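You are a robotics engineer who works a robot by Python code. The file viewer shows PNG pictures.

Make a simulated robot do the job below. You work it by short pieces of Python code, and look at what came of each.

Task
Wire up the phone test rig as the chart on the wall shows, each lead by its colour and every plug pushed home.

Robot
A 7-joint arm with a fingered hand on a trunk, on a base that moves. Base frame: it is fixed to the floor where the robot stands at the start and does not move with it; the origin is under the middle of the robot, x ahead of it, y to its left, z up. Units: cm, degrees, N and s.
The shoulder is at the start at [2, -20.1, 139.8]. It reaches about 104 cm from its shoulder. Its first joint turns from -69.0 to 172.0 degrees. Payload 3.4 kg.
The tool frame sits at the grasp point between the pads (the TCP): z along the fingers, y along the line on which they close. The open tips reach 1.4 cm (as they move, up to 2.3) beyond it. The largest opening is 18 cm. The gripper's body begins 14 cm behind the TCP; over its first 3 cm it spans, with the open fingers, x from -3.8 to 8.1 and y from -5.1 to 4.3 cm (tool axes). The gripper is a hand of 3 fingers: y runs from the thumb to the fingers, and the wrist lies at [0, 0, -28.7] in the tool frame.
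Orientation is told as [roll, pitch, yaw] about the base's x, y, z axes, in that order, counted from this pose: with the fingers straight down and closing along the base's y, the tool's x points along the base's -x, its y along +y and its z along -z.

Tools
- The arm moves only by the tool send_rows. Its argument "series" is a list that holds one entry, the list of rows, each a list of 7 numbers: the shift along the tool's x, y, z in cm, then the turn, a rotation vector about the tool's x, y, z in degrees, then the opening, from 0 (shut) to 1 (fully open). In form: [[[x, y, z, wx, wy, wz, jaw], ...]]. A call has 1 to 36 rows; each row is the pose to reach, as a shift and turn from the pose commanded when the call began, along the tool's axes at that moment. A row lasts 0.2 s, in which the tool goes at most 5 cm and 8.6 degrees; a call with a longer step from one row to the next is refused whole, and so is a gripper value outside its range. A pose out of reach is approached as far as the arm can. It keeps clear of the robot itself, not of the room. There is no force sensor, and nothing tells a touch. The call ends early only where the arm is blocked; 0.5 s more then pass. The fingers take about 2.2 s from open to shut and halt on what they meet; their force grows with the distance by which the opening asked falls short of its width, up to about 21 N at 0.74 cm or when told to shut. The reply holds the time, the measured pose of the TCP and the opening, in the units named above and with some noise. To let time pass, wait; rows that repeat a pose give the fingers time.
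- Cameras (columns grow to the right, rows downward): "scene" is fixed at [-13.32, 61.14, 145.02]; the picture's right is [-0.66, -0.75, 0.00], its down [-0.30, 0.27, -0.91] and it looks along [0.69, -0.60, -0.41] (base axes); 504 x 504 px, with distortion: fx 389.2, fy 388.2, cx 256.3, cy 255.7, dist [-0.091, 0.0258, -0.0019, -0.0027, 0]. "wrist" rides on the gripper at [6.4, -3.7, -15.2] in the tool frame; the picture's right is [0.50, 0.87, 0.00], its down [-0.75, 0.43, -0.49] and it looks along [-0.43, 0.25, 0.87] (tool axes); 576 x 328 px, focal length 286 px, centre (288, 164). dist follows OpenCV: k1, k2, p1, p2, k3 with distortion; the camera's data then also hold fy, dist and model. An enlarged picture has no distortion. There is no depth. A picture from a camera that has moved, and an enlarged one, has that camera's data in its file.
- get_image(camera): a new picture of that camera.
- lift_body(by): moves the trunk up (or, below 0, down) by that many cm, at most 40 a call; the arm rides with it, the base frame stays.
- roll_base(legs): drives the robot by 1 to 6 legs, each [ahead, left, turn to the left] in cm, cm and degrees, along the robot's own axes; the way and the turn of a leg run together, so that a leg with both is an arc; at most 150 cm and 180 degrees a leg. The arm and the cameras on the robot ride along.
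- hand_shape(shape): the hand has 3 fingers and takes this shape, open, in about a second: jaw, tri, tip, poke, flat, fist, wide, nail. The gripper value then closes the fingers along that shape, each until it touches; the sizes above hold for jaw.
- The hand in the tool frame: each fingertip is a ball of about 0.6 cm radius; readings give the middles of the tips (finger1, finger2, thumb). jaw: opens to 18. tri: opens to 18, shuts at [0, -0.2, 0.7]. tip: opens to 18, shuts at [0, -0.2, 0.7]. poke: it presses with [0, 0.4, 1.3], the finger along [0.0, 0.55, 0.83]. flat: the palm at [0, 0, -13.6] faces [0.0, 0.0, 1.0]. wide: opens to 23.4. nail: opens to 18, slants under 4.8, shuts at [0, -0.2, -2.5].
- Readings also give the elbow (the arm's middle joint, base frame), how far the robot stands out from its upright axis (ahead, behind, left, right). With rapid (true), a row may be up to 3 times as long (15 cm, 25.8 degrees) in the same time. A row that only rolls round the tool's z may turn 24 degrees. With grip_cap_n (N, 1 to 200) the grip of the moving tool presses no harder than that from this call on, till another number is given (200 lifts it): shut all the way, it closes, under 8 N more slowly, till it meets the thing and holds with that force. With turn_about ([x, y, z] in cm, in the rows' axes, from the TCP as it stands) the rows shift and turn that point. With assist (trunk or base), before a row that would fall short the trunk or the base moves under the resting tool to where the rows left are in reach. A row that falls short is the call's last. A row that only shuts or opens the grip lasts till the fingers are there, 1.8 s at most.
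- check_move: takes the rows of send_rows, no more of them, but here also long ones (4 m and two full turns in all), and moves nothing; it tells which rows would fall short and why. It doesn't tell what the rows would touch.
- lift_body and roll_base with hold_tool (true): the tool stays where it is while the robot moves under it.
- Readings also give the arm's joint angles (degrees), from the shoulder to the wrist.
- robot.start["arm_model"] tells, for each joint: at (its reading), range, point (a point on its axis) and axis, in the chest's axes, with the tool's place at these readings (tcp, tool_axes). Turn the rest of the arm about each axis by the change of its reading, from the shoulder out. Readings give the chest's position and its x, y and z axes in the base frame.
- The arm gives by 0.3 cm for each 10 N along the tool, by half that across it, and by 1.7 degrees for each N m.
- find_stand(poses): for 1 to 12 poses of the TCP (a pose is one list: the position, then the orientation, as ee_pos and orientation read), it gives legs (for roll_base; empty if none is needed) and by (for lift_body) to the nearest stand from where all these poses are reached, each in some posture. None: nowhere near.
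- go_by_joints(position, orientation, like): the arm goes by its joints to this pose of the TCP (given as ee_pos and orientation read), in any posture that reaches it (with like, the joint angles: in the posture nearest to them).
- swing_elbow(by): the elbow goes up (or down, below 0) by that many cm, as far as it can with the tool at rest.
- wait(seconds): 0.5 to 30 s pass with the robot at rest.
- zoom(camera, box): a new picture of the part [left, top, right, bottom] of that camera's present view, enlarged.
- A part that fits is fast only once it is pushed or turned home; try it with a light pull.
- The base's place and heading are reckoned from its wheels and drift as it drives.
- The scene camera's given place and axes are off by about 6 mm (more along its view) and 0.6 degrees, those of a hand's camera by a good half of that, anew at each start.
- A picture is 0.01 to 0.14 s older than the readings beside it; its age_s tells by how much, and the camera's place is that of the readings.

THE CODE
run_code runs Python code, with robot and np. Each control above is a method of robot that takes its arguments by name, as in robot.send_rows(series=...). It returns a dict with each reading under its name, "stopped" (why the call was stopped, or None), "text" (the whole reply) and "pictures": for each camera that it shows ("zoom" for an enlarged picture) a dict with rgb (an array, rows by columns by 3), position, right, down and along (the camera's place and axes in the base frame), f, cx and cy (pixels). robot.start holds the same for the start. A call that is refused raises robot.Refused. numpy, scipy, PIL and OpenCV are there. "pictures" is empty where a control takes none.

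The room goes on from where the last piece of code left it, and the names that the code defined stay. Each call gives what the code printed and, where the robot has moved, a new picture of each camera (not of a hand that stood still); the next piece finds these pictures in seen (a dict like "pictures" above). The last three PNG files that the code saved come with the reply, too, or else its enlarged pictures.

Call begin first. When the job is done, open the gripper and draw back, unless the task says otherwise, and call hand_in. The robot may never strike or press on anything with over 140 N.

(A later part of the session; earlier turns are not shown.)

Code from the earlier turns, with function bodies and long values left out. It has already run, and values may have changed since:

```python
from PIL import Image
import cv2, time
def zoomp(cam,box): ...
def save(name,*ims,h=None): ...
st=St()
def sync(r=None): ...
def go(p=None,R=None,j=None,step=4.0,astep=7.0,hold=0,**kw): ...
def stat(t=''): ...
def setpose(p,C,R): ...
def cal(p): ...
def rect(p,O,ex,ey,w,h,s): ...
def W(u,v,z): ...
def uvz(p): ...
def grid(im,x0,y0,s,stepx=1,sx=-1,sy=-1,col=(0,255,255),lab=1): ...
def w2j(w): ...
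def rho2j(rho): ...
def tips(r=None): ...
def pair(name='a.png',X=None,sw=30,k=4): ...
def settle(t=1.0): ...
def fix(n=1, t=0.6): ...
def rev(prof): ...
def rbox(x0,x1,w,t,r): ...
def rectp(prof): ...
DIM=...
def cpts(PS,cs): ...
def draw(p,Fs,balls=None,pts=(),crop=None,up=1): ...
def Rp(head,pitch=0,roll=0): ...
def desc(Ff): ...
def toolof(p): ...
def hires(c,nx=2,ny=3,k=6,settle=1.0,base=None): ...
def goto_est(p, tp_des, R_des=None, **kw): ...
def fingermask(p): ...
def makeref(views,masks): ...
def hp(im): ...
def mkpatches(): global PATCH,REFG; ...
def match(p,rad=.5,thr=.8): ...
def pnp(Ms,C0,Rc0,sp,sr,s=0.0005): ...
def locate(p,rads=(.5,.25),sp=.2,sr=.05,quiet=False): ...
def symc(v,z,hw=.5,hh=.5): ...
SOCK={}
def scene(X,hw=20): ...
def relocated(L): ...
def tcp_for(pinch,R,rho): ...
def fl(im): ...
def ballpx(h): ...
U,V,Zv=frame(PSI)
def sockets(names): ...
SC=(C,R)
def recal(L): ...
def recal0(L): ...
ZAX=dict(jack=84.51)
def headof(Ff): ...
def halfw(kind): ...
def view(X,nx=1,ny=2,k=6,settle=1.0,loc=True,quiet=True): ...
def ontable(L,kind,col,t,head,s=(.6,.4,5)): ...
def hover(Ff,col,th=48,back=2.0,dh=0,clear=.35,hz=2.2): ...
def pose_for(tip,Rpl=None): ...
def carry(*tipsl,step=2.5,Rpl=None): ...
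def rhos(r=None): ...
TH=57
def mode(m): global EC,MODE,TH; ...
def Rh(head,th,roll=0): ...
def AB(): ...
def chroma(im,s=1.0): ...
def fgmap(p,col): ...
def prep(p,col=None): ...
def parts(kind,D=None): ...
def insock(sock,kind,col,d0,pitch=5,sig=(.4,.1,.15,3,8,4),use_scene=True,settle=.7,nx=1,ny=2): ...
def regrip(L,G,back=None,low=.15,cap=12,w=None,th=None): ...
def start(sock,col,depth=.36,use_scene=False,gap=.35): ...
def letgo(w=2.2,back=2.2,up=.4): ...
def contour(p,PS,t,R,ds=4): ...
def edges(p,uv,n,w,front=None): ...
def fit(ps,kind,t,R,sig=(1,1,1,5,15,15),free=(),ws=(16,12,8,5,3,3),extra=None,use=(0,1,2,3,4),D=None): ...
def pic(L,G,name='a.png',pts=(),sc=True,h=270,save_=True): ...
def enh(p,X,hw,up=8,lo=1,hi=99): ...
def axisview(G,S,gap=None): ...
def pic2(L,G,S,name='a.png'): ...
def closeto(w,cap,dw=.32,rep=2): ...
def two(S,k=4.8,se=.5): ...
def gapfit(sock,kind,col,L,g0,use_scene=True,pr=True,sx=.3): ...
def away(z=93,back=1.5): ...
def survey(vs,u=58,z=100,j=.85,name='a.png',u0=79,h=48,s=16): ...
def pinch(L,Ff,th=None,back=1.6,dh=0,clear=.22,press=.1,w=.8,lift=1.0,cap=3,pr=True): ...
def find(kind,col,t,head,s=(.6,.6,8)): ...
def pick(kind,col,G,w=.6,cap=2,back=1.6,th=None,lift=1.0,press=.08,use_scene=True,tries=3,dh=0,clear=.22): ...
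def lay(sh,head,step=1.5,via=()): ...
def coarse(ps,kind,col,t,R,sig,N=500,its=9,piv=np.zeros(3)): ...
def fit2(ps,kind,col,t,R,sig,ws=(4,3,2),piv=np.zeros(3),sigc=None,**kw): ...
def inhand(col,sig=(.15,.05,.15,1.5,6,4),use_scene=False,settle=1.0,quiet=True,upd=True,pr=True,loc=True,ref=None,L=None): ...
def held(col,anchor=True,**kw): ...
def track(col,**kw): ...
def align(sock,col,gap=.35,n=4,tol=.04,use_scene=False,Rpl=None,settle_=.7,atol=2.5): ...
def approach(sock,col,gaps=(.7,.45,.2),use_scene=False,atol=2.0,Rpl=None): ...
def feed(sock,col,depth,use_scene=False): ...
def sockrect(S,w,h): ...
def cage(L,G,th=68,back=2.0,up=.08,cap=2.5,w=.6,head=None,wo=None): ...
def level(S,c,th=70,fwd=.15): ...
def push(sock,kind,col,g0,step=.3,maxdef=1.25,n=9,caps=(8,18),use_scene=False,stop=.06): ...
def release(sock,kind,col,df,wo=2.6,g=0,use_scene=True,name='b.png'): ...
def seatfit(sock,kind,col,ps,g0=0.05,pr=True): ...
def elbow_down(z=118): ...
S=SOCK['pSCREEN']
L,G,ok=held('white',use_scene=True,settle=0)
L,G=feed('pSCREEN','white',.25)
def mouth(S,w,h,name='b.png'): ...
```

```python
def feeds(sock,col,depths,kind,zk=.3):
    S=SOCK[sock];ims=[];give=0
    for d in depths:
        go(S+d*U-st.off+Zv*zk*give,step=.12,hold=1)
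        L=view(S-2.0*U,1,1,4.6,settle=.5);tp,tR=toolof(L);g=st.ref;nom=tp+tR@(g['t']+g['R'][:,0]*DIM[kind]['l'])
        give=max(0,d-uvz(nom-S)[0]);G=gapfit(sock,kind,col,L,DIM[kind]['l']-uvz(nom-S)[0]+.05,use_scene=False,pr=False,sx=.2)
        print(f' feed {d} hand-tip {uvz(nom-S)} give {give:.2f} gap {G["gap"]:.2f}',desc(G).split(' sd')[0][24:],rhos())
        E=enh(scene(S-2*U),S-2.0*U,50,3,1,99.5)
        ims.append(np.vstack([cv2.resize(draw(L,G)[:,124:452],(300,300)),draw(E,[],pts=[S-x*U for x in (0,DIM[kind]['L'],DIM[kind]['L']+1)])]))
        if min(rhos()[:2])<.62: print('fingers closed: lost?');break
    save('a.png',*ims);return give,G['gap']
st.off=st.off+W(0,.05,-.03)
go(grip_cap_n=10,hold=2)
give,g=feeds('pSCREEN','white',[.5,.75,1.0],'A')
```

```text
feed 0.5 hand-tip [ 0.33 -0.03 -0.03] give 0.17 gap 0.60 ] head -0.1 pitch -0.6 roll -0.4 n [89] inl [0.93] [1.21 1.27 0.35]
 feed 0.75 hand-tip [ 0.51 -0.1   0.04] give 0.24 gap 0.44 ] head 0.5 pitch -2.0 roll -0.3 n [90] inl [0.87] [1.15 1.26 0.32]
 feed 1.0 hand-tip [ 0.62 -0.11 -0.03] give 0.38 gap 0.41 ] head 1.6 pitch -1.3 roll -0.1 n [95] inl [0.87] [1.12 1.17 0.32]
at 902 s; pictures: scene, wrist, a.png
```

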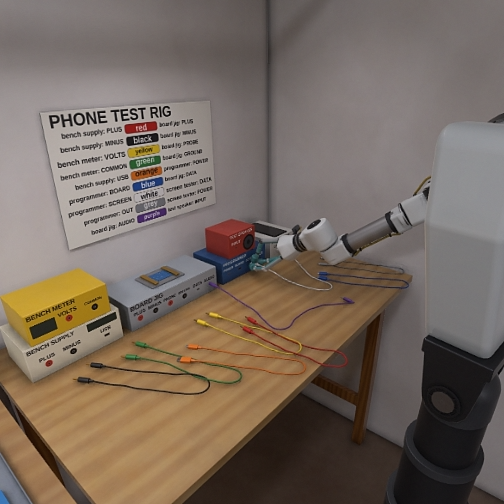

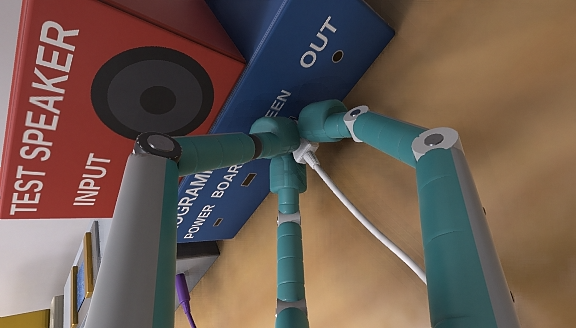

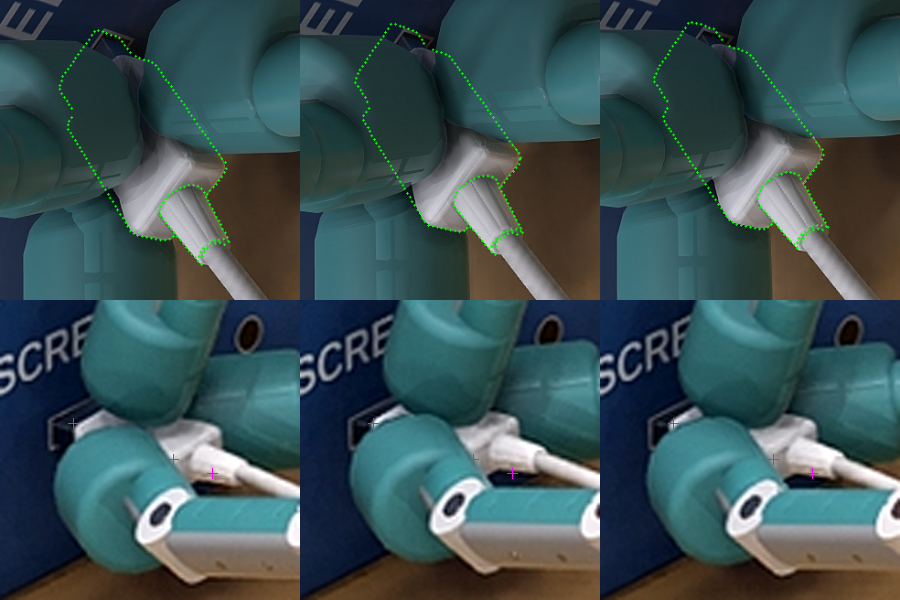

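```python
def look_in(sock,kind,col,g0,use_scene=True,settle=.6):
    S=SOCK[sock];L=view(S-(g0+1.5)*U,1,1,4.2,settle=settle);ps=[L]+([scene(S-2*U)] if use_scene else [])
    if use_scene: ps[1]['inner']=False
    return L,seatfit(sock,kind,col,ps,g0)
def release(sock,kind,col,df,wo=None,g=0,use_scene=True,name='b.png'):
    S=SOCK[sock];wo=wo or 2*halfw(kind)+1.35
    if df>.15: go(st.p-(df-.08)*U-Zv*.3*(df-.08),step=.3,hold=1)
    go(j=w2j(wo),hold=1);go(st.p+W(-.6,0,.3),step=.3)
    L,G=look_in(sock,kind,col,g,use_scene)
    if name: pic2(L,G,S,name)
    return L,G
def push(sock,kind,g0,step=.3,maxdef=1.2,n=9,caps=(8,16),zk=.33,z0=.08,name='a.png',sc=True):
    S=SOCK[sock];ims=[];go(grip_cap_n=caps[0],hold=2);hi=False;p0=st.p.copy();give=0;u0=None;dv=0;us=[]
    for i in range(n):
        go(p0+(i+1)*step*U+Zv*(z0+zk*give)+V*dv,step=.12,hold=1);L=view(S-2.0*U,1,1,4.6,settle=.5);tp,tR=toolof(L)
        adv=uvz(tp-p0-st.coff);give=(i+1)*step-adv[0];cen=uvz(tp+tR@[0,0,.71]-S);dv-=.6*cen[1]*(abs(cen[1])>.05);us.append(adv[0])
        print(f" push {i} adv {adv[0]:.2f}/{g0:.2f} give {give:.2f} centre {cen}",rhos())
        im=[cv2.resize(L['rgb'][:,124:452],(300,300))]
        if sc: im.append(draw(enh(scene(S-2*U),S-2.0*U,50,3,1,99.5),[],pts=[S-d*U for d in (0,DIM[kind]['L'],DIM[kind]['L']+1)]))
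        ims.append(np.vstack(im))
        if not hi and give>.25: go(grip_cap_n=caps[1],hold=2);hi=True
        if give>maxdef or adv[0]>g0+.9: break
    save(name,*(ims if len(ims)<=5 else [ims[k] for k in np.linspace(0,len(ims)-1,5).astype(int)]));return give
def home(sock,kind,col,L,G,use_scene=True,th=70,**kw):
    S=SOCK[sock];c=cage(L,G,th=th,back=DIM[kind]['L']+.2,up=.03,cap=3,w=.45);level(S,c,th,.05)
    give=push(sock,kind,G['gap'],sc=use_scene,**kw);return release(sock,kind,col,give,use_scene=use_scene)
L,G=release('pSCREEN','A','white',give,g=.4,name='c.png')
L,G=home('pSCREEN','A','white',L,G)
```

```text
seat gap 0.498 sh [ 76.75 -29.29  87.23] head 1.4 pitch -1.1 roll -0.1 n [139, 25] inl [0.96, 0.96] sd [0.03 0.01 0.03 1.18 0.74 0.4 ]
 cage [0.92 1.02 1.22] 1.39 [[73.74, -30.13, 86.99], [73.61, -28.5, 86.9], [74.35, -29.38, 88.55]] [ 74.   -29.36  87.28]
 push 0 adv -0.08/0.50 give 0.38 centre [-3.28 -0.05 -0.03] [0.74 0.88 0.99]
 push 1 adv 0.05/0.50 give 0.55 centre [-3.15 -0.14  0.24] [0.65 0.59 0.64]
 push 2 adv 0.32/0.50 give 0.58 centre [-2.88 -0.17  0.26] [0.65 0.59 0.64]
 push 3 adv 0.40/0.50 give 0.80 centre [-2.81 -0.24  0.24] [0.65 0.59 0.65]
 push 4 adv 0.45/0.50 give 1.05 centre [-2.76 -0.26  0.22] [0.65 0.65 0.49]
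 push 5 adv 0.50/0.50 give 1.30 centre [-2.7  -0.25  0.21] [0.66 0.77 0.4 ]
seat gap 0.085 sh [ 77.17 -29.29  87.18] head 0.2 pitch 5.1 roll 0.1 n [116, 50] inl [0.97, 1.0] sd [0.03 0.01 0.02 1.2  0.65 0.38]
at 929 s; pictures: scene, wrist, c.png, a.png, b.png
```

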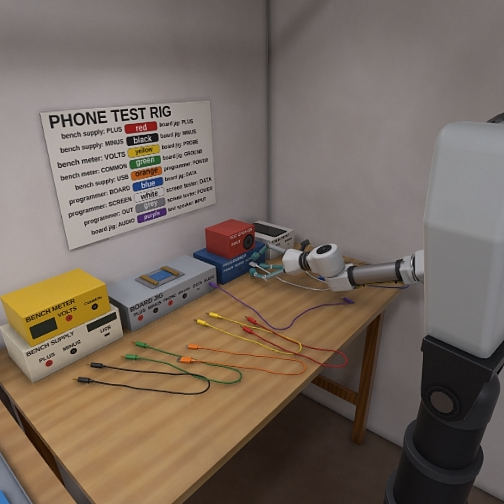

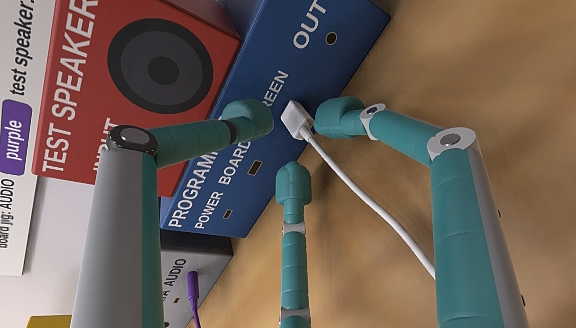

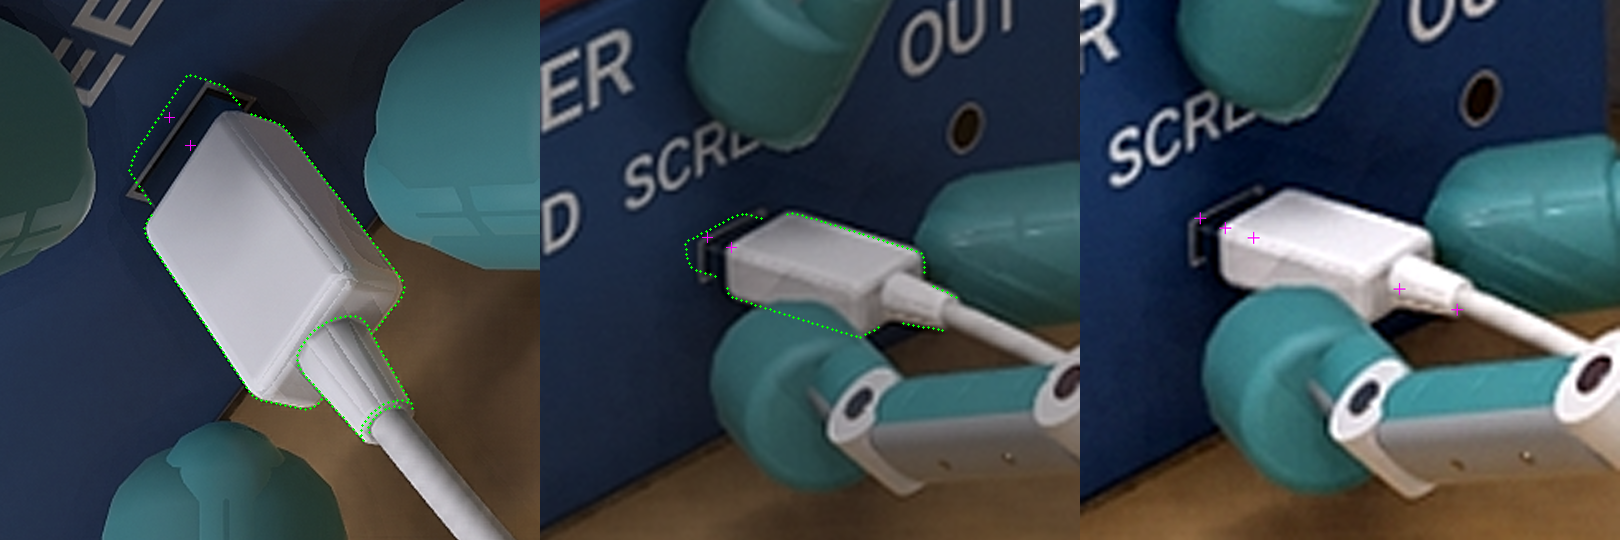

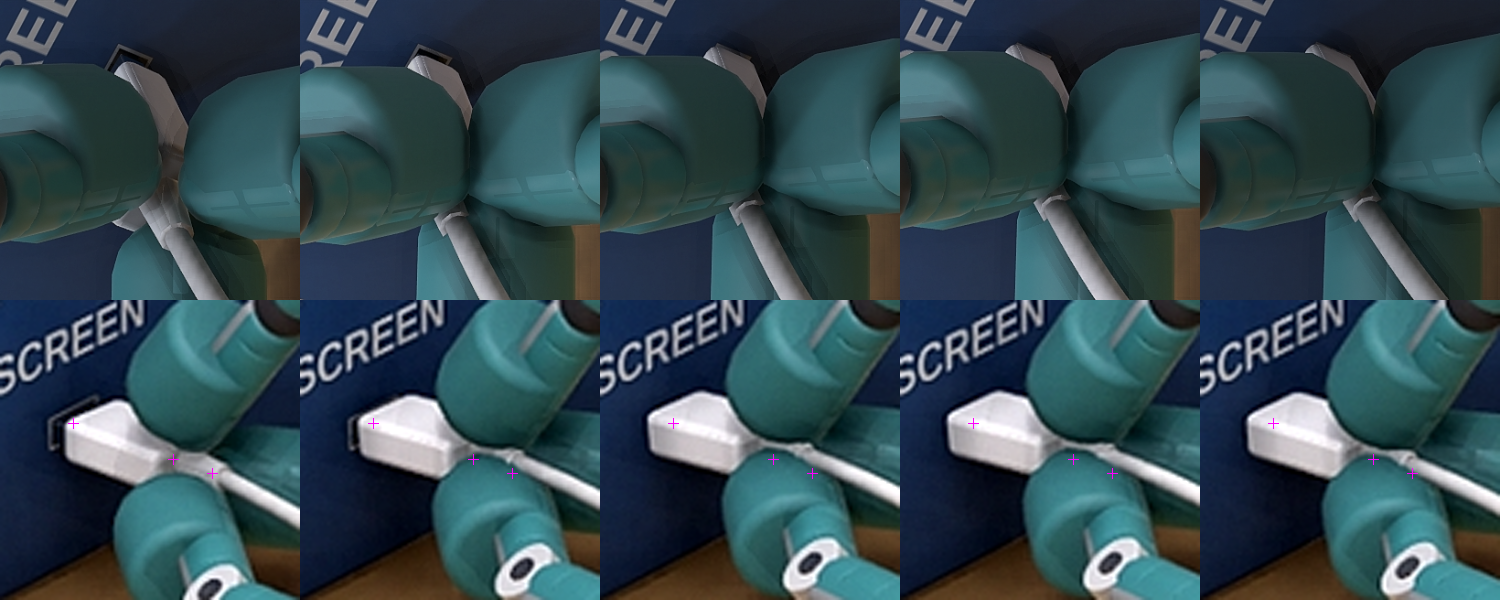

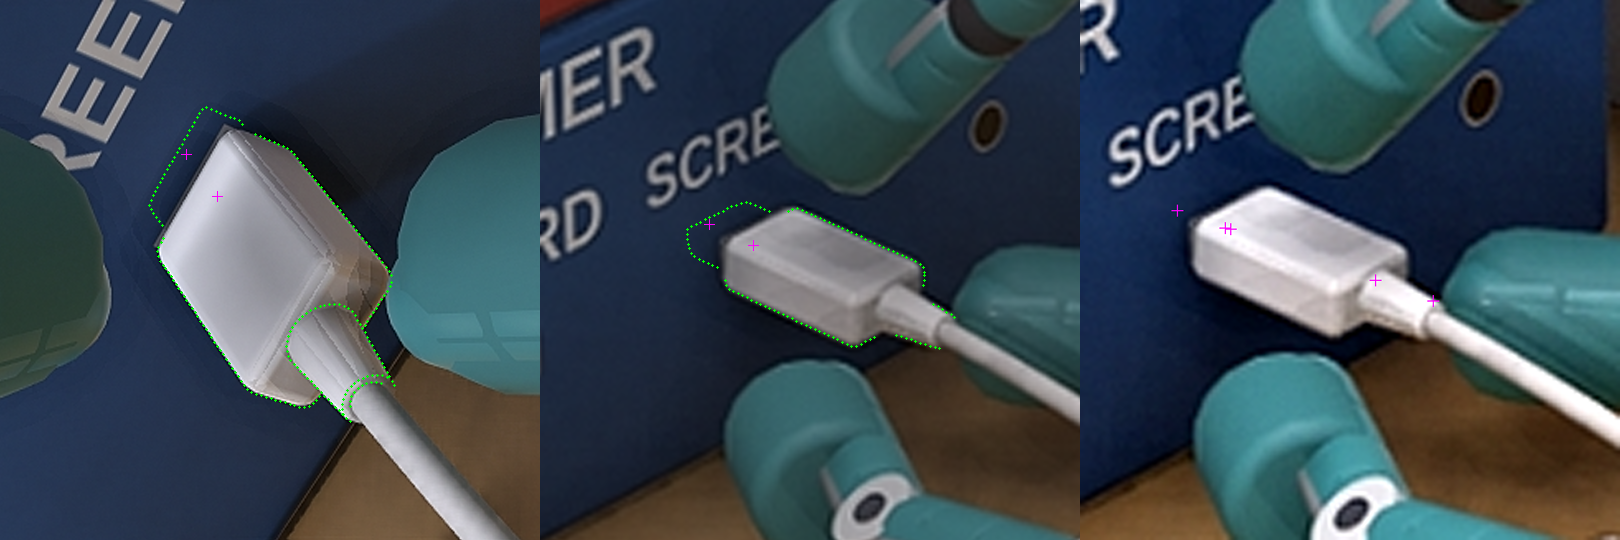

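```python
def push(sock,kind,g0,step=.3,maxdef=1.0,n=10,caps=(8,14),zk=.18,z0=.03,name='a.png',sc=True):
    S=SOCK[sock];ims=[];go(grip_cap_n=caps[0],hold=2);hi=False;p0=st.p.copy();give=0
    for i in range(n):
        go(p0+(i+1)*step*U+Zv*(z0+zk*give),step=.12,hold=1);L=view(S-2.0*U,1,1,4.6,settle=.5);tp,tR=toolof(L)
        adv=uvz(tp-p0-st.coff);give=(i+1)*step-adv[0];cen=uvz(tp+tR@[0,0,.71]-S)
        print(f" push {i} adv {adv[0]:.2f}/{g0:.2f} give {uvz(st.p+st.coff-tp)} centre {cen}",rhos())
        im=[cv2.resize(L['rgb'][:,124:452],(300,300))]
        if sc: im.append(draw(enh(scene(S-2*U),S-2.0*U,50,3,1,99.5),[],pts=[S-d*U for d in (0,DIM[kind]['L'],DIM[kind]['L']+1)]))
        ims.append(np.vstack(im))
        if not hi and give>.3: go(grip_cap_n=caps[1],hold=2);hi=True
        if give>maxdef or adv[0]>g0+.9: break
    if name: save(name,*(ims if len(ims)<=4 else [ims[k] for k in np.linspace(0,len(ims)-1,4).astype(int)]))
    return give
def release(sock,kind,col,df,wo=None,g=0,use_scene=True,name='b.png',zk=.18):
    S=SOCK[sock];wo=wo or 2*halfw(kind)+1.35
    if df>.4: d=df-.35;go(st.p-d*U-Zv*zk*d,step=.3,hold=1)
    go(j=w2j(wo),hold=1);go(st.p+W(-.9,0,.3),step=.3)
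    L,G=look_in(sock,kind,col,g,use_scene)
    if name: pic2(L,G,S,name)
    return L,G
L,G=home('pSCREEN','A','white',L,G)
```

```text
cage [0.93 0.77 0.93] 1.1 [[74.11, -30.1, 86.54], [74.05, -28.67, 86.55], [74.51, -29.26, 87.86]] [ 74.42 -29.3   86.94]
 push 0 adv -0.06/0.08 give [0.36 0.05 0.16] centre [-2.85 -0.05 -0.13] [1.02 0.98 0.79]
 push 1 adv -0.01/0.08 give [0.61 0.04 0.19] centre [-2.8  -0.04 -0.09] [0.92 0.98 0.25]
 push 2 adv 0.04/0.08 give [0.86 0.05 0.25] centre [-2.75 -0.05 -0.12] [0.98 0.98 0.32]
 push 3 adv 0.09/0.08 give [1.11 0.05 0.31] centre [-2.7  -0.05 -0.13] [0.98 1.05 0.18]
seat gap 0.045 sh [ 77.21 -29.3   87.2 ] head -0.2 pitch 2.0 roll 0.6 n [122, 50] inl [0.93, 1.0] sd [0.03 0.01 0.02 1.16 0.65 0.4 ]
at 949 s; pictures: scene, wrist, a.png, b.png
```

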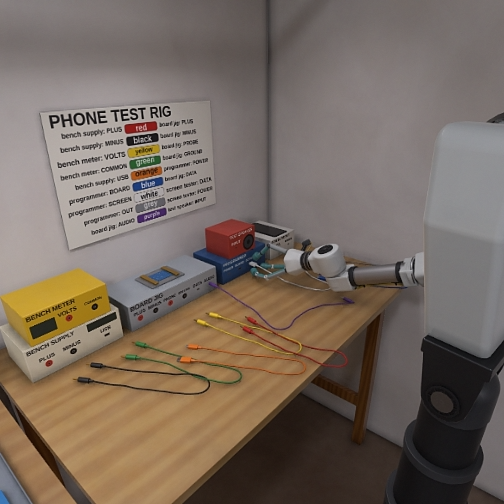

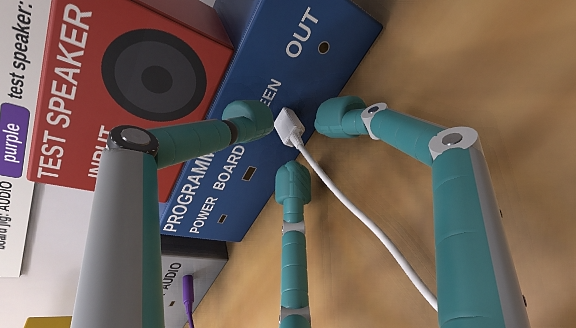

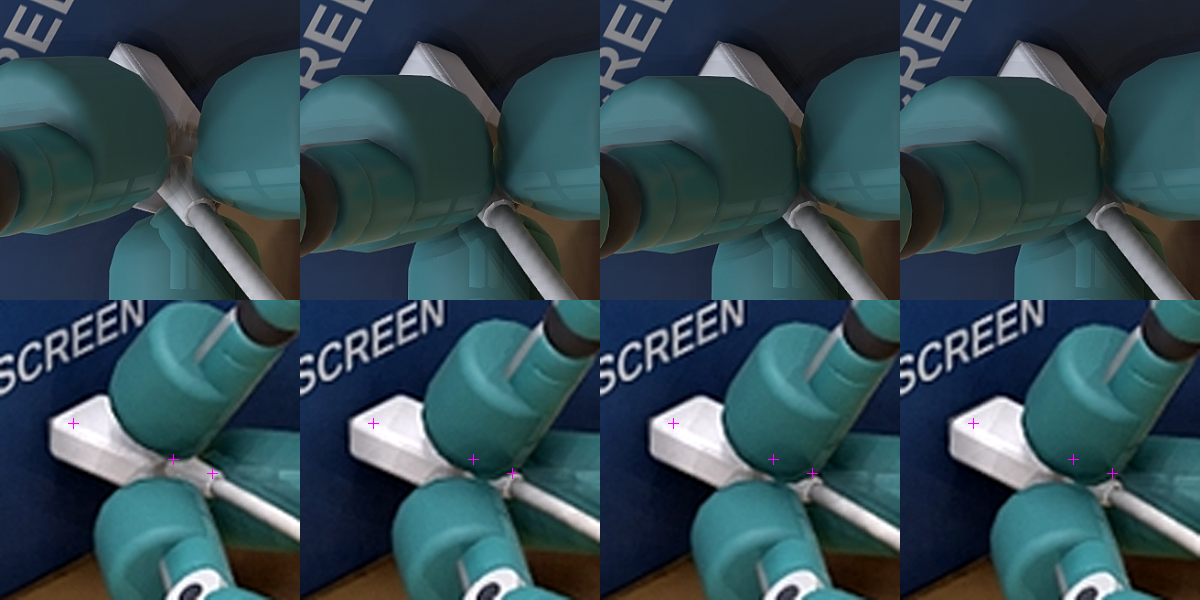

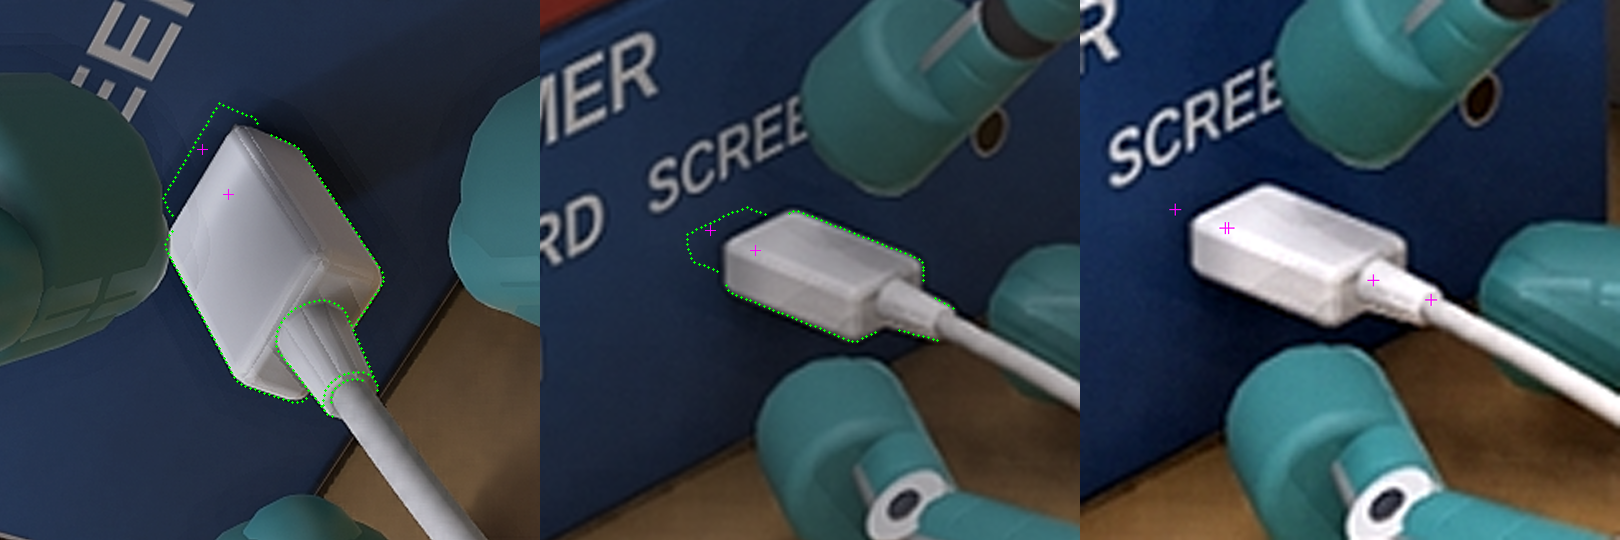

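```python
import inspect
away()
stat()
import types
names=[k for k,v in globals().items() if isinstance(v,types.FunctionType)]
print(names)
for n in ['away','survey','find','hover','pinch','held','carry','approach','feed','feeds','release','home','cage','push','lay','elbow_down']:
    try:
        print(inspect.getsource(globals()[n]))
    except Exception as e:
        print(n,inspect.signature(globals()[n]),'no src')
```

```text
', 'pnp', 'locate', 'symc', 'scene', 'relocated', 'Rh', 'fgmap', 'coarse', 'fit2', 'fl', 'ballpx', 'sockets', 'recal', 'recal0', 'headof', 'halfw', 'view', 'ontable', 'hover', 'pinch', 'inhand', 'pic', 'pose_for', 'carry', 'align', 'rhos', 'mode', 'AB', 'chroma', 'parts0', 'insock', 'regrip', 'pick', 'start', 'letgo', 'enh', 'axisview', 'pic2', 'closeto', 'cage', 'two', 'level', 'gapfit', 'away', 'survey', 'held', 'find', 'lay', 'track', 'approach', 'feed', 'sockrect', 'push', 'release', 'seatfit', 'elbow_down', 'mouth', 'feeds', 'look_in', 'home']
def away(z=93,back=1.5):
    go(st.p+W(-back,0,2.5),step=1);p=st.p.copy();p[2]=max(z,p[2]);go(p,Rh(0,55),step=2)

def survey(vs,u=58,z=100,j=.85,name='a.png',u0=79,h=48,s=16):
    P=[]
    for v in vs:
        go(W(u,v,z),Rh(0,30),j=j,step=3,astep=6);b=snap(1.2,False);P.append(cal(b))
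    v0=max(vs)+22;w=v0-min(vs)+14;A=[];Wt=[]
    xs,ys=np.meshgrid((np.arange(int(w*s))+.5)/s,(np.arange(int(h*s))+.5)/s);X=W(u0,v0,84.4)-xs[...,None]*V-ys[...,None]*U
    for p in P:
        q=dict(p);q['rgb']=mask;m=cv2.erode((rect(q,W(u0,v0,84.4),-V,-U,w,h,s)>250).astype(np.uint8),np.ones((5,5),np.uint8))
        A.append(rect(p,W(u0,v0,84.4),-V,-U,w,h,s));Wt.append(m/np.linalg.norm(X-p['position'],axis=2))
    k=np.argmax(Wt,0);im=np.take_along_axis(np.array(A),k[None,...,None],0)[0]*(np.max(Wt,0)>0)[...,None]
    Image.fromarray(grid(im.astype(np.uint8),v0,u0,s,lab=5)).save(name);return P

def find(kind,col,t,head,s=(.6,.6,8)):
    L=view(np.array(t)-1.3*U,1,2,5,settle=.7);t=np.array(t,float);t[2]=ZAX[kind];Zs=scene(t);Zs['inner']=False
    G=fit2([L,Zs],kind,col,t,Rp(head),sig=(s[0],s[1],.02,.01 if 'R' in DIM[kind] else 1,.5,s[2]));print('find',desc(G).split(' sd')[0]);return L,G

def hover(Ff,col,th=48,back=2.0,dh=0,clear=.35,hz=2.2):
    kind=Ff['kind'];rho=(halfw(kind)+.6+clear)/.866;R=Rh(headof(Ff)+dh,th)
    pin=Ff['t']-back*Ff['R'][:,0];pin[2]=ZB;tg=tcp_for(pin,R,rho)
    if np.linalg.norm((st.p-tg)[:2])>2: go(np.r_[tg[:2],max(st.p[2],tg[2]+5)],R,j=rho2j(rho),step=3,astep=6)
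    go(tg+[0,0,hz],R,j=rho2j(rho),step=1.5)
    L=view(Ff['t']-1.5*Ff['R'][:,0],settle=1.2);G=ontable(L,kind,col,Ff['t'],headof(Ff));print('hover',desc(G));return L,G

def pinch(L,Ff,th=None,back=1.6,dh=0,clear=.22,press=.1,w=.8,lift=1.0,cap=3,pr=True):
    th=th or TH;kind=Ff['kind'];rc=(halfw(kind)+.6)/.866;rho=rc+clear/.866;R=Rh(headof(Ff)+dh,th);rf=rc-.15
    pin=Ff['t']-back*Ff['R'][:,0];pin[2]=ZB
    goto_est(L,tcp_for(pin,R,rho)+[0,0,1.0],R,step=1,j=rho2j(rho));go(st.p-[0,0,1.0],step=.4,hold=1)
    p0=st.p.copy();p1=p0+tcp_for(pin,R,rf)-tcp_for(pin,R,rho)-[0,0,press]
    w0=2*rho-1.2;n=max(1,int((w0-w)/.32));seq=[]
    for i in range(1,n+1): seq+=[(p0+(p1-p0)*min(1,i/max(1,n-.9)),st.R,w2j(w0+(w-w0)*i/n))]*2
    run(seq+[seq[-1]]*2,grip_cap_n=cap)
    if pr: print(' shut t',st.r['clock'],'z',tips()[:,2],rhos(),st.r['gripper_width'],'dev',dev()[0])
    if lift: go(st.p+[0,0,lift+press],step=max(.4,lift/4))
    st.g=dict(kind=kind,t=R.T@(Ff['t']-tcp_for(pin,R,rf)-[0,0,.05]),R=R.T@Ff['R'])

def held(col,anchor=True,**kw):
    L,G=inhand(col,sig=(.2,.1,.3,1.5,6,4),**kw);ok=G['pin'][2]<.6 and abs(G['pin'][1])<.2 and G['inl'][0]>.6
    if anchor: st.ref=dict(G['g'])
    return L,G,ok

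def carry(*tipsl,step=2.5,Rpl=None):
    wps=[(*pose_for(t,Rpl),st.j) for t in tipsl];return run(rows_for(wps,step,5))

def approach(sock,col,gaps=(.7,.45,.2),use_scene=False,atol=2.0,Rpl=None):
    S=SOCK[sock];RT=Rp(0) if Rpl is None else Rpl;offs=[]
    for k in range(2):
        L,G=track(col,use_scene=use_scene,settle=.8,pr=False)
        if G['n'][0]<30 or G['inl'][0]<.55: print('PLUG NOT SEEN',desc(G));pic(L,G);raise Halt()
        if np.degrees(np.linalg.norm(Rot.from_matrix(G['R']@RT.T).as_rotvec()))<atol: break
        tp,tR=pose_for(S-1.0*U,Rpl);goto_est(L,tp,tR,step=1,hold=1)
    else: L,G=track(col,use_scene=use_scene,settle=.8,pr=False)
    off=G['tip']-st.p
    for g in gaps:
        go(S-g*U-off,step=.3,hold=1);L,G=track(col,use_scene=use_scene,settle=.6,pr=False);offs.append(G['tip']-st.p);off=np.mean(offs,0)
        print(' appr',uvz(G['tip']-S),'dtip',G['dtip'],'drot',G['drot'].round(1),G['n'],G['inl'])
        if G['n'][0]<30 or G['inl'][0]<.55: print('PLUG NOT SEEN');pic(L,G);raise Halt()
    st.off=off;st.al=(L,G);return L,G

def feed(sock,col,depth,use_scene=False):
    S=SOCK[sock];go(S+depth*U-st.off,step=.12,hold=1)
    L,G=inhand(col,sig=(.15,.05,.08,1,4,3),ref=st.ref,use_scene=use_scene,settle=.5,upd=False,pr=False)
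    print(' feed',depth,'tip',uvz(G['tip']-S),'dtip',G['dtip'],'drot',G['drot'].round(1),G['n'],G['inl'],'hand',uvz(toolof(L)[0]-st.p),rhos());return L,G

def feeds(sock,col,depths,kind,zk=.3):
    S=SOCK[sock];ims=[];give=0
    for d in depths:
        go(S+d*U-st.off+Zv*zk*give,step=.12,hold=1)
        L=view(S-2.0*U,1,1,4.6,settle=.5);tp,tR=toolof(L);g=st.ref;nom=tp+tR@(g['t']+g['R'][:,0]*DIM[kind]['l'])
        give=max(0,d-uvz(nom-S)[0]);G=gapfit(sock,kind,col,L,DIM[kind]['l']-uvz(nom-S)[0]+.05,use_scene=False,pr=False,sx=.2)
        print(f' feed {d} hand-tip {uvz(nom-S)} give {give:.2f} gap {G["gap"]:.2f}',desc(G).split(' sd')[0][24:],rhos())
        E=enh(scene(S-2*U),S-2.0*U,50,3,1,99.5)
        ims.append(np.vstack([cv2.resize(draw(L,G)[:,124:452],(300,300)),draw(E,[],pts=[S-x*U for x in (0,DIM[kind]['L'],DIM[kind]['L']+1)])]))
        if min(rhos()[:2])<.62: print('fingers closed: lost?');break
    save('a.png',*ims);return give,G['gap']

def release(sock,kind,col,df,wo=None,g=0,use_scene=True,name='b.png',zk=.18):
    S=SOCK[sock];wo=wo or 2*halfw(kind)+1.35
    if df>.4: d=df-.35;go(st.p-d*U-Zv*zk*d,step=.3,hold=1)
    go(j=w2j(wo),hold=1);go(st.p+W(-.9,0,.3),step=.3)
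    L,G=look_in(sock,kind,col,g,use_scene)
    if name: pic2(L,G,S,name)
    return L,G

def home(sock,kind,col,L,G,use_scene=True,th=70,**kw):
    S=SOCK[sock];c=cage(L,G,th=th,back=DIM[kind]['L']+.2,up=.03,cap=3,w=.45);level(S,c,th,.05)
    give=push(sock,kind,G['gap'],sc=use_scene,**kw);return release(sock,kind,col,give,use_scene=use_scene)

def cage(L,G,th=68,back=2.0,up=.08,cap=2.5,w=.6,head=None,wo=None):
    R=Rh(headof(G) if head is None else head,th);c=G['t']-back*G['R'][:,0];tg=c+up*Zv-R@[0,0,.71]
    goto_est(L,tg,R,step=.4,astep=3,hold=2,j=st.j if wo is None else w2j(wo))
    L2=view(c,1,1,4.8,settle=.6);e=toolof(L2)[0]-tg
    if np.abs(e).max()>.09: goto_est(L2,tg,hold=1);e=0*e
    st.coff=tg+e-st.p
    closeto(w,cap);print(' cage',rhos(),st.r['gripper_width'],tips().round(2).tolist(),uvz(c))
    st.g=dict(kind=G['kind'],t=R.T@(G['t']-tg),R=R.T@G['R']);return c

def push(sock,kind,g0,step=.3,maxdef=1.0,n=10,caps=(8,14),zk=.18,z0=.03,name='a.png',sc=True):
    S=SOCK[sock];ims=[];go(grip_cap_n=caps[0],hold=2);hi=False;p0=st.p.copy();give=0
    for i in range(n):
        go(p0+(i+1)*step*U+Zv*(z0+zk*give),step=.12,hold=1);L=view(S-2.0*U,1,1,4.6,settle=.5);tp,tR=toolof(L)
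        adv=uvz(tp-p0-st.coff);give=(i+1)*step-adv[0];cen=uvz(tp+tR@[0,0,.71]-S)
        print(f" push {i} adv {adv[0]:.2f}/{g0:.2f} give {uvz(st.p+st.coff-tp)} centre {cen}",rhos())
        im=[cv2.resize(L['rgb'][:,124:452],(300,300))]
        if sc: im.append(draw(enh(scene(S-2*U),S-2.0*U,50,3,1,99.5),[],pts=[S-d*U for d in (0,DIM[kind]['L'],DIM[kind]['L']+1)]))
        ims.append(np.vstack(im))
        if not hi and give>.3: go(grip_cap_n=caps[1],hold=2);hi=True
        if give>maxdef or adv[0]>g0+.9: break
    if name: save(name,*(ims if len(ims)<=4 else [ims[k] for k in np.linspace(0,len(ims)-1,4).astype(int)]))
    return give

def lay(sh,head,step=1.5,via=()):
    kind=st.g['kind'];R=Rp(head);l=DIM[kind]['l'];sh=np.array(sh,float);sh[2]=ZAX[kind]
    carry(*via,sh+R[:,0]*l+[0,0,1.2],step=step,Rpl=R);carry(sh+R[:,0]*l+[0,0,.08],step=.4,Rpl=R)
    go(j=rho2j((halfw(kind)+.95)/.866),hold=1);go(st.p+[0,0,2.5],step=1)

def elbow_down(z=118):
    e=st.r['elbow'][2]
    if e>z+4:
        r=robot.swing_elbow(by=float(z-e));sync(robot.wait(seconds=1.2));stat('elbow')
at 951 s; pictures: scene, wrist
```

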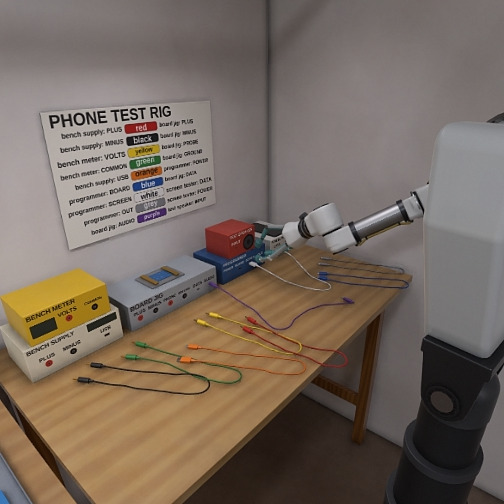

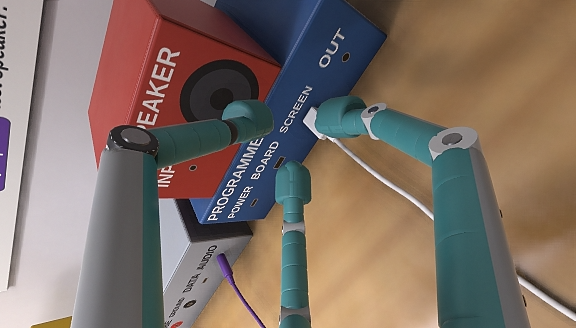

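```python
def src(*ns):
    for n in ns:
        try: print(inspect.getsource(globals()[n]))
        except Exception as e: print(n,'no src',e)
print(DIM,ZAX)
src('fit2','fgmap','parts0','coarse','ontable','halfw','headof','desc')
```

```text
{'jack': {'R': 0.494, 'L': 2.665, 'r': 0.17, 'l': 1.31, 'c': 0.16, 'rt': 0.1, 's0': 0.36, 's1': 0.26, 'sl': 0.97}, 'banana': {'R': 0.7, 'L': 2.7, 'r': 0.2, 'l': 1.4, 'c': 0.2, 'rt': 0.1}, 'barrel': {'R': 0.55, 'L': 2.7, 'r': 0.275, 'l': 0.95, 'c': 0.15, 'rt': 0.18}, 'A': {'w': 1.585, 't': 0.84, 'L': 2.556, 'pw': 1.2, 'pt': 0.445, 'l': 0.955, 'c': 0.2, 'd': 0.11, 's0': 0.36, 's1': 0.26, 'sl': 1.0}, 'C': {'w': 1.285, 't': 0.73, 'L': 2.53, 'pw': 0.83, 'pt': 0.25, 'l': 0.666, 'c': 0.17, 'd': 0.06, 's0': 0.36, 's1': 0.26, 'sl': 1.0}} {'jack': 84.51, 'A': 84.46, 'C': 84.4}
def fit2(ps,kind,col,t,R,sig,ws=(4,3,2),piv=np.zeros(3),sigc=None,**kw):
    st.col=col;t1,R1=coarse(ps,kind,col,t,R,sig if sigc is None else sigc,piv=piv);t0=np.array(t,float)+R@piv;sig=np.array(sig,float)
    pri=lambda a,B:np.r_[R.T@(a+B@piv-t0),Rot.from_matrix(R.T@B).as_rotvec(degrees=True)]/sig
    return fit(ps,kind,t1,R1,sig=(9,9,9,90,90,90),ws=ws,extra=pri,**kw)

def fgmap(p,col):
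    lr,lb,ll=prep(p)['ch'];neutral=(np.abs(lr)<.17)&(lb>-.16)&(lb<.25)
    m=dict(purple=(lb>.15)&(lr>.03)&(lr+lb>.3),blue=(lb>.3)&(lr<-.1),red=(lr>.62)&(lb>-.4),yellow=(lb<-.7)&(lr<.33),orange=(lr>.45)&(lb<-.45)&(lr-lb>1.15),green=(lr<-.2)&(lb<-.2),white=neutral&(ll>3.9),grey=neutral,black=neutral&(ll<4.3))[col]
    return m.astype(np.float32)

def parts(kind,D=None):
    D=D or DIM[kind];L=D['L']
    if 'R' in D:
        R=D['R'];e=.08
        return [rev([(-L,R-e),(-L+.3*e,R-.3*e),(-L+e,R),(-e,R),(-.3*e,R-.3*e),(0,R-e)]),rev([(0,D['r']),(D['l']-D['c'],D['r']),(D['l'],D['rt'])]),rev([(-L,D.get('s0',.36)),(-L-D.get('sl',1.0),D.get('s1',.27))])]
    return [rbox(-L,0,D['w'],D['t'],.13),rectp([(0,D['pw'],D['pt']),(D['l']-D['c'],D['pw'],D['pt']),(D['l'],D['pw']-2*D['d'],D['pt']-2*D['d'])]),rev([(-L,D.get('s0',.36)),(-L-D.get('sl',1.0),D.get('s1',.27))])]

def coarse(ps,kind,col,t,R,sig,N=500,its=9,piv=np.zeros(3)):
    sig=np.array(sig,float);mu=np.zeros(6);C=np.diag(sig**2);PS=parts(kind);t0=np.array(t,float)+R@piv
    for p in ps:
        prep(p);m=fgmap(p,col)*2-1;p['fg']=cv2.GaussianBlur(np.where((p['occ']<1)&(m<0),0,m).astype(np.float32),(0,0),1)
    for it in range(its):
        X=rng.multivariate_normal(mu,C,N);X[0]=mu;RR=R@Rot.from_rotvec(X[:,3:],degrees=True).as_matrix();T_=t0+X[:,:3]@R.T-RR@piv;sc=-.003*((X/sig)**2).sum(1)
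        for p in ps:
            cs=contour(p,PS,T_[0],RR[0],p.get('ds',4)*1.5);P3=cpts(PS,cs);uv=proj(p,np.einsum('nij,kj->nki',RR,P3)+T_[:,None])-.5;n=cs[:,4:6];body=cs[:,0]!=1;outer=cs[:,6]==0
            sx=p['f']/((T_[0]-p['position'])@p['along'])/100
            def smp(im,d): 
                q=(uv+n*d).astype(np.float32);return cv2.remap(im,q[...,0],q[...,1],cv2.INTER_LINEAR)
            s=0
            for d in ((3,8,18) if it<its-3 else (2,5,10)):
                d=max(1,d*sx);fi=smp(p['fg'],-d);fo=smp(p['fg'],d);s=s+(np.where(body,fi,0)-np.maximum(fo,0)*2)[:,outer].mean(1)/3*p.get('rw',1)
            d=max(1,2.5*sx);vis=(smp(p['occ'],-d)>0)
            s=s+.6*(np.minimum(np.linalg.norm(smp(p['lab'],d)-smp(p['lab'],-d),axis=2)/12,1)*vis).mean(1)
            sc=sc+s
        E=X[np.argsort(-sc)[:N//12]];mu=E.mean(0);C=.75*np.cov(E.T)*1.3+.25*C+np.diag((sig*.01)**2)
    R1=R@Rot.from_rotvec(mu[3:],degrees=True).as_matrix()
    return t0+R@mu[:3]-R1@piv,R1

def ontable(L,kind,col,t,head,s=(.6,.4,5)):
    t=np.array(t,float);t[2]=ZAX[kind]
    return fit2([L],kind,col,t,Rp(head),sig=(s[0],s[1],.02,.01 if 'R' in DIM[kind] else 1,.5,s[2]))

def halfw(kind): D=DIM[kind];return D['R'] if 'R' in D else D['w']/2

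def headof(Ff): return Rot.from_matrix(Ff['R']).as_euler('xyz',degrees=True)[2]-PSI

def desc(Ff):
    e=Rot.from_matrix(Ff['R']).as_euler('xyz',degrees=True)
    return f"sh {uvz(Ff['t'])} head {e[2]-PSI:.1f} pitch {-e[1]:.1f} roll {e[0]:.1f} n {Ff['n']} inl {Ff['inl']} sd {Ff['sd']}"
at 951 s; pictures: none, as the robot has not moved
```

```python
P=survey([-44,-28,-12],z=104);elbow_down();stat()
```

```text
elbow t 964.9 pos [59.19, -3.53, 103.96] dev [0. 0. 0.] [0. 0. 0.] w 15.3 elb [24.54, -33.92, 118.45] q [51.4, 44.4, -61.4, 124.4, 40.6, -89.0, -120.9]
 t 964.9 pos [59.19, -3.53, 103.96] dev [0. 0. 0.] [0. 0. 0.] w 15.3 elb [24.54, -33.92, 118.45] q [51.4, 44.4, -61.4, 124.4, 40.6, -89.0, -120.9]
at 965 s; pictures: scene, wrist, a.png
```

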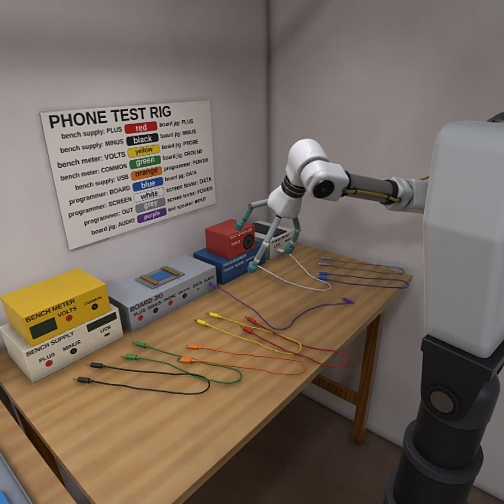

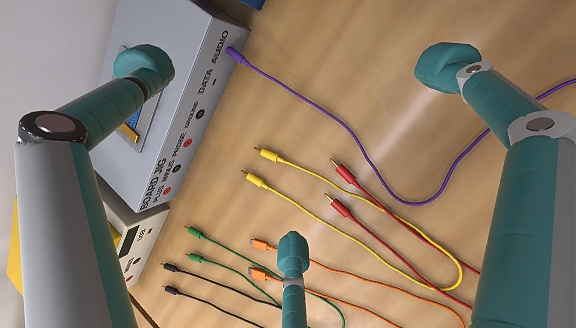

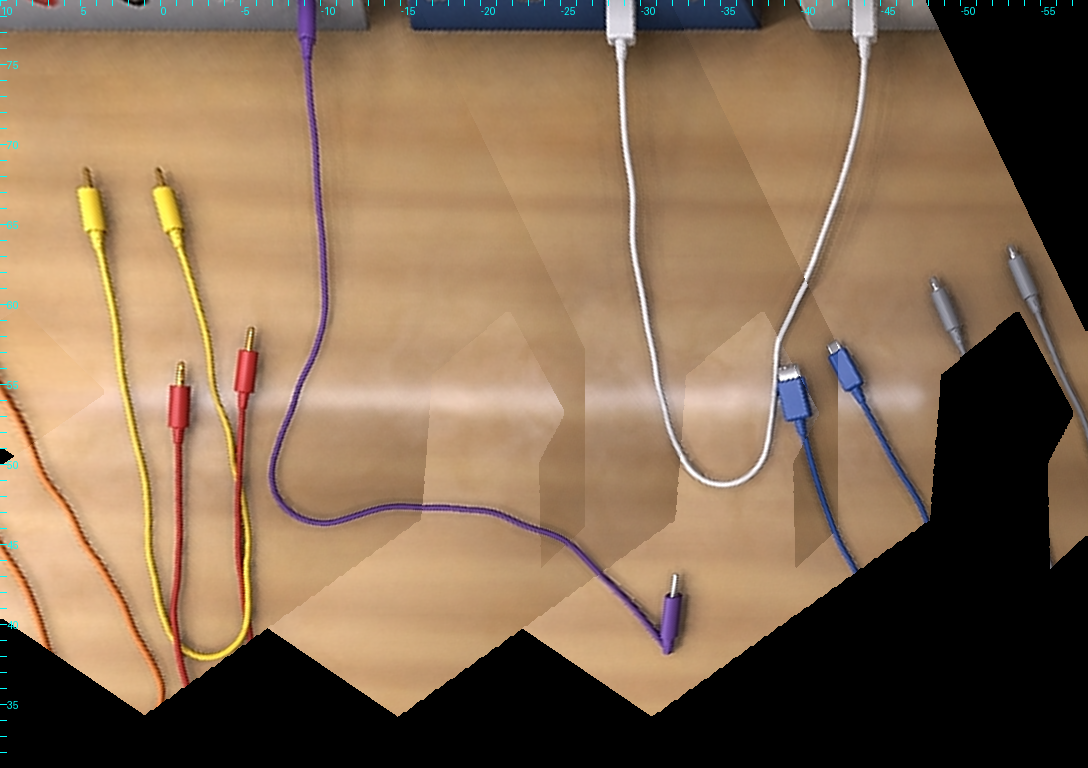

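```python
z=zoomp('scene',[290,235,420,315]);z=setpose(z,*SC)
im=rect(z,W(79,-25,84.3),-V,-U,40,52,14)
save('a.png',z['rgb']);Image.fromarray(grid(im.astype(np.uint8),-25,79,14,lab=5)).save('b.png')
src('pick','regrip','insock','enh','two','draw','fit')
```

```text
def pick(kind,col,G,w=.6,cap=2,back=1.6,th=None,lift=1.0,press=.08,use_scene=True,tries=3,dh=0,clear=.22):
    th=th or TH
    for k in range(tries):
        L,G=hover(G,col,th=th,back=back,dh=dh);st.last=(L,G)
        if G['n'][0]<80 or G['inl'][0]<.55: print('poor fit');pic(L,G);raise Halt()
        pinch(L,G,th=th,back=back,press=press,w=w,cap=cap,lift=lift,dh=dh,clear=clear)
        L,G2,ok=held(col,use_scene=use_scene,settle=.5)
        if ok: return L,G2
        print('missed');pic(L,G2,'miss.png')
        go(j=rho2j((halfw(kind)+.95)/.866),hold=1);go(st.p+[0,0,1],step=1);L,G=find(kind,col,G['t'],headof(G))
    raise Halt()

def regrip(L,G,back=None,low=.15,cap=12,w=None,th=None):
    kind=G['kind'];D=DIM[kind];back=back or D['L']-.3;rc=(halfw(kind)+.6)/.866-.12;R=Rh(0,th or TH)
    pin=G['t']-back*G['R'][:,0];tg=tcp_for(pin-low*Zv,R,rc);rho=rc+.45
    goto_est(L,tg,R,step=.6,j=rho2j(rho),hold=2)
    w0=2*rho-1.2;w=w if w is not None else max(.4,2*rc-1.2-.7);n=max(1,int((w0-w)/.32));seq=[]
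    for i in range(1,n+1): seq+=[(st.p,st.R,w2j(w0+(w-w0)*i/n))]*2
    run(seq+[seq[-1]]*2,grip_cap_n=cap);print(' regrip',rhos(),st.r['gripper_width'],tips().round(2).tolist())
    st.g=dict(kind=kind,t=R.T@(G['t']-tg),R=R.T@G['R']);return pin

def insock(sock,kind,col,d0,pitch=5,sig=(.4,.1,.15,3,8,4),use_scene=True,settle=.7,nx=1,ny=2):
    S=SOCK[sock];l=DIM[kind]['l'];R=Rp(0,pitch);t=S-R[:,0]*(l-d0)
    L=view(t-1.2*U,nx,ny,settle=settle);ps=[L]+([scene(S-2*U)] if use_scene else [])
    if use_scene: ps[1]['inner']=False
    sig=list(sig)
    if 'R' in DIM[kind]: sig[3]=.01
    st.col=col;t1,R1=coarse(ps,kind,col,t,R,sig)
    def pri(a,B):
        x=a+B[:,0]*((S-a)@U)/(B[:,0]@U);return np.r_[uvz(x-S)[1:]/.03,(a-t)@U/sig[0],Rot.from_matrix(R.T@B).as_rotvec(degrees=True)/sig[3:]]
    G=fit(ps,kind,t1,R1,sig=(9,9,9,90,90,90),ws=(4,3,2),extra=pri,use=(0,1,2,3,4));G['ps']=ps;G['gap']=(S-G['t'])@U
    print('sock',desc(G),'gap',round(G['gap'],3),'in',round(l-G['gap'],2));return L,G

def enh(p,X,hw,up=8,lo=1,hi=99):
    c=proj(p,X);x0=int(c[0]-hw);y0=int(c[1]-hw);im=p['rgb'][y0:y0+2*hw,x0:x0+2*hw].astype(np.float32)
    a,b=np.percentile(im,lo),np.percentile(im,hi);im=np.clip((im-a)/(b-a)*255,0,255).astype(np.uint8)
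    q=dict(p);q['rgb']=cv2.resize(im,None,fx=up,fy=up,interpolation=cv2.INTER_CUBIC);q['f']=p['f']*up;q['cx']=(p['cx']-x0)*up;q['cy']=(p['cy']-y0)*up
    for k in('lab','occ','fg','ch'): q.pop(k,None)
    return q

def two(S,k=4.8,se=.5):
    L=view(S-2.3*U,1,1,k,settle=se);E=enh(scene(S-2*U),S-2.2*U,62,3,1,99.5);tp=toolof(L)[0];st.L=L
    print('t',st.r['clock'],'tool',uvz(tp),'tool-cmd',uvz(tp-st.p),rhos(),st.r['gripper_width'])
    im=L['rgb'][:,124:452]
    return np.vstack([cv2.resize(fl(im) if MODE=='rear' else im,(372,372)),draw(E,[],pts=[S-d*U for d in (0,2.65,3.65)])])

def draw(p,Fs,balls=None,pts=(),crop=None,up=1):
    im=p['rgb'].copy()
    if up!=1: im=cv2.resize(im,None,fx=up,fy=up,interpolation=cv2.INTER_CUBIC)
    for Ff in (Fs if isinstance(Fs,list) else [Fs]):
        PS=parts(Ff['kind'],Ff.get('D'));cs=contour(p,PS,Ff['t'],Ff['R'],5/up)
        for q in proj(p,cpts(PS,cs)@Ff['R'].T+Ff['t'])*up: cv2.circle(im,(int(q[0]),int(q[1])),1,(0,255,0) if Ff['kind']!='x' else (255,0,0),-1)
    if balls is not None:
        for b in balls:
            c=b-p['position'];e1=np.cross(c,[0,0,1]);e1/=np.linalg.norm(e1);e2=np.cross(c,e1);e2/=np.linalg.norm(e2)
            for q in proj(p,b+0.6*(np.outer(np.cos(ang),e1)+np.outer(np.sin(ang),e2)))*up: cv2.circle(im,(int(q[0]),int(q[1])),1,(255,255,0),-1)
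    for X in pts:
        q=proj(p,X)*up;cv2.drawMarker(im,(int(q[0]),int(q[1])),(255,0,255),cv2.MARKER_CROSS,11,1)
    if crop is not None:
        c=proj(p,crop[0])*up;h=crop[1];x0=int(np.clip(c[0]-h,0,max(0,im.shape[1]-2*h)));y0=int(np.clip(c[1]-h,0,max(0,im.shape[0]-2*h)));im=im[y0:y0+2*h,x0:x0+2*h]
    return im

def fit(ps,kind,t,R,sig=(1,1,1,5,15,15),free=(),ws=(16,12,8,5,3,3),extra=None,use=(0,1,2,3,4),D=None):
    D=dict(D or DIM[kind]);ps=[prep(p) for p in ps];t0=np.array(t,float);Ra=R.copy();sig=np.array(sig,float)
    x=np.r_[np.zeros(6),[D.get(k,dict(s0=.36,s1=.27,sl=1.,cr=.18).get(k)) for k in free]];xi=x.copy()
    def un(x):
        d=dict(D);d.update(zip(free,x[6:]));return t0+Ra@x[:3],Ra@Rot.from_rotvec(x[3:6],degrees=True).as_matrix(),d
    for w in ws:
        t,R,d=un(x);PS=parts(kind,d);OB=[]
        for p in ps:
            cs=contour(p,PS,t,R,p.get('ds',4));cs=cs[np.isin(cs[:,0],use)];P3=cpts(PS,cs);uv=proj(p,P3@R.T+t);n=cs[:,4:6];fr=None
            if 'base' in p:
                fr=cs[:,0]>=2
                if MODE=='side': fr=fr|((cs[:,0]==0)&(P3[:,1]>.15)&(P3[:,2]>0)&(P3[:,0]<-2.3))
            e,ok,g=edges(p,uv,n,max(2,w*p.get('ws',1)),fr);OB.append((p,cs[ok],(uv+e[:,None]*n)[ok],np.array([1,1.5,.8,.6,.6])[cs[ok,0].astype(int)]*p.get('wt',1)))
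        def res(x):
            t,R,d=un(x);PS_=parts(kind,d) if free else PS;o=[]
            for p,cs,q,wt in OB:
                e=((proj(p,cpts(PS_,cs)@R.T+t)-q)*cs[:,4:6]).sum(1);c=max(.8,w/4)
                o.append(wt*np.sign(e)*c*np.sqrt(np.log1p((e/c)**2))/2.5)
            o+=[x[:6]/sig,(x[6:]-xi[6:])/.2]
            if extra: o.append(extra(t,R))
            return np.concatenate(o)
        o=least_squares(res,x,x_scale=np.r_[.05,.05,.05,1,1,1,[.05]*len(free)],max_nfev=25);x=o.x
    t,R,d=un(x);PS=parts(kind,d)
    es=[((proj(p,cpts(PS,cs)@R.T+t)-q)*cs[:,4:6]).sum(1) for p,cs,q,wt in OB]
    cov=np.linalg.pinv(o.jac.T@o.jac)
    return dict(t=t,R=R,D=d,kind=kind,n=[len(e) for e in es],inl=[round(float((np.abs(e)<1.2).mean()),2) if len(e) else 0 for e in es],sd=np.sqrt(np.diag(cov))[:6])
at 965 s; pictures: a.png, b.png
```

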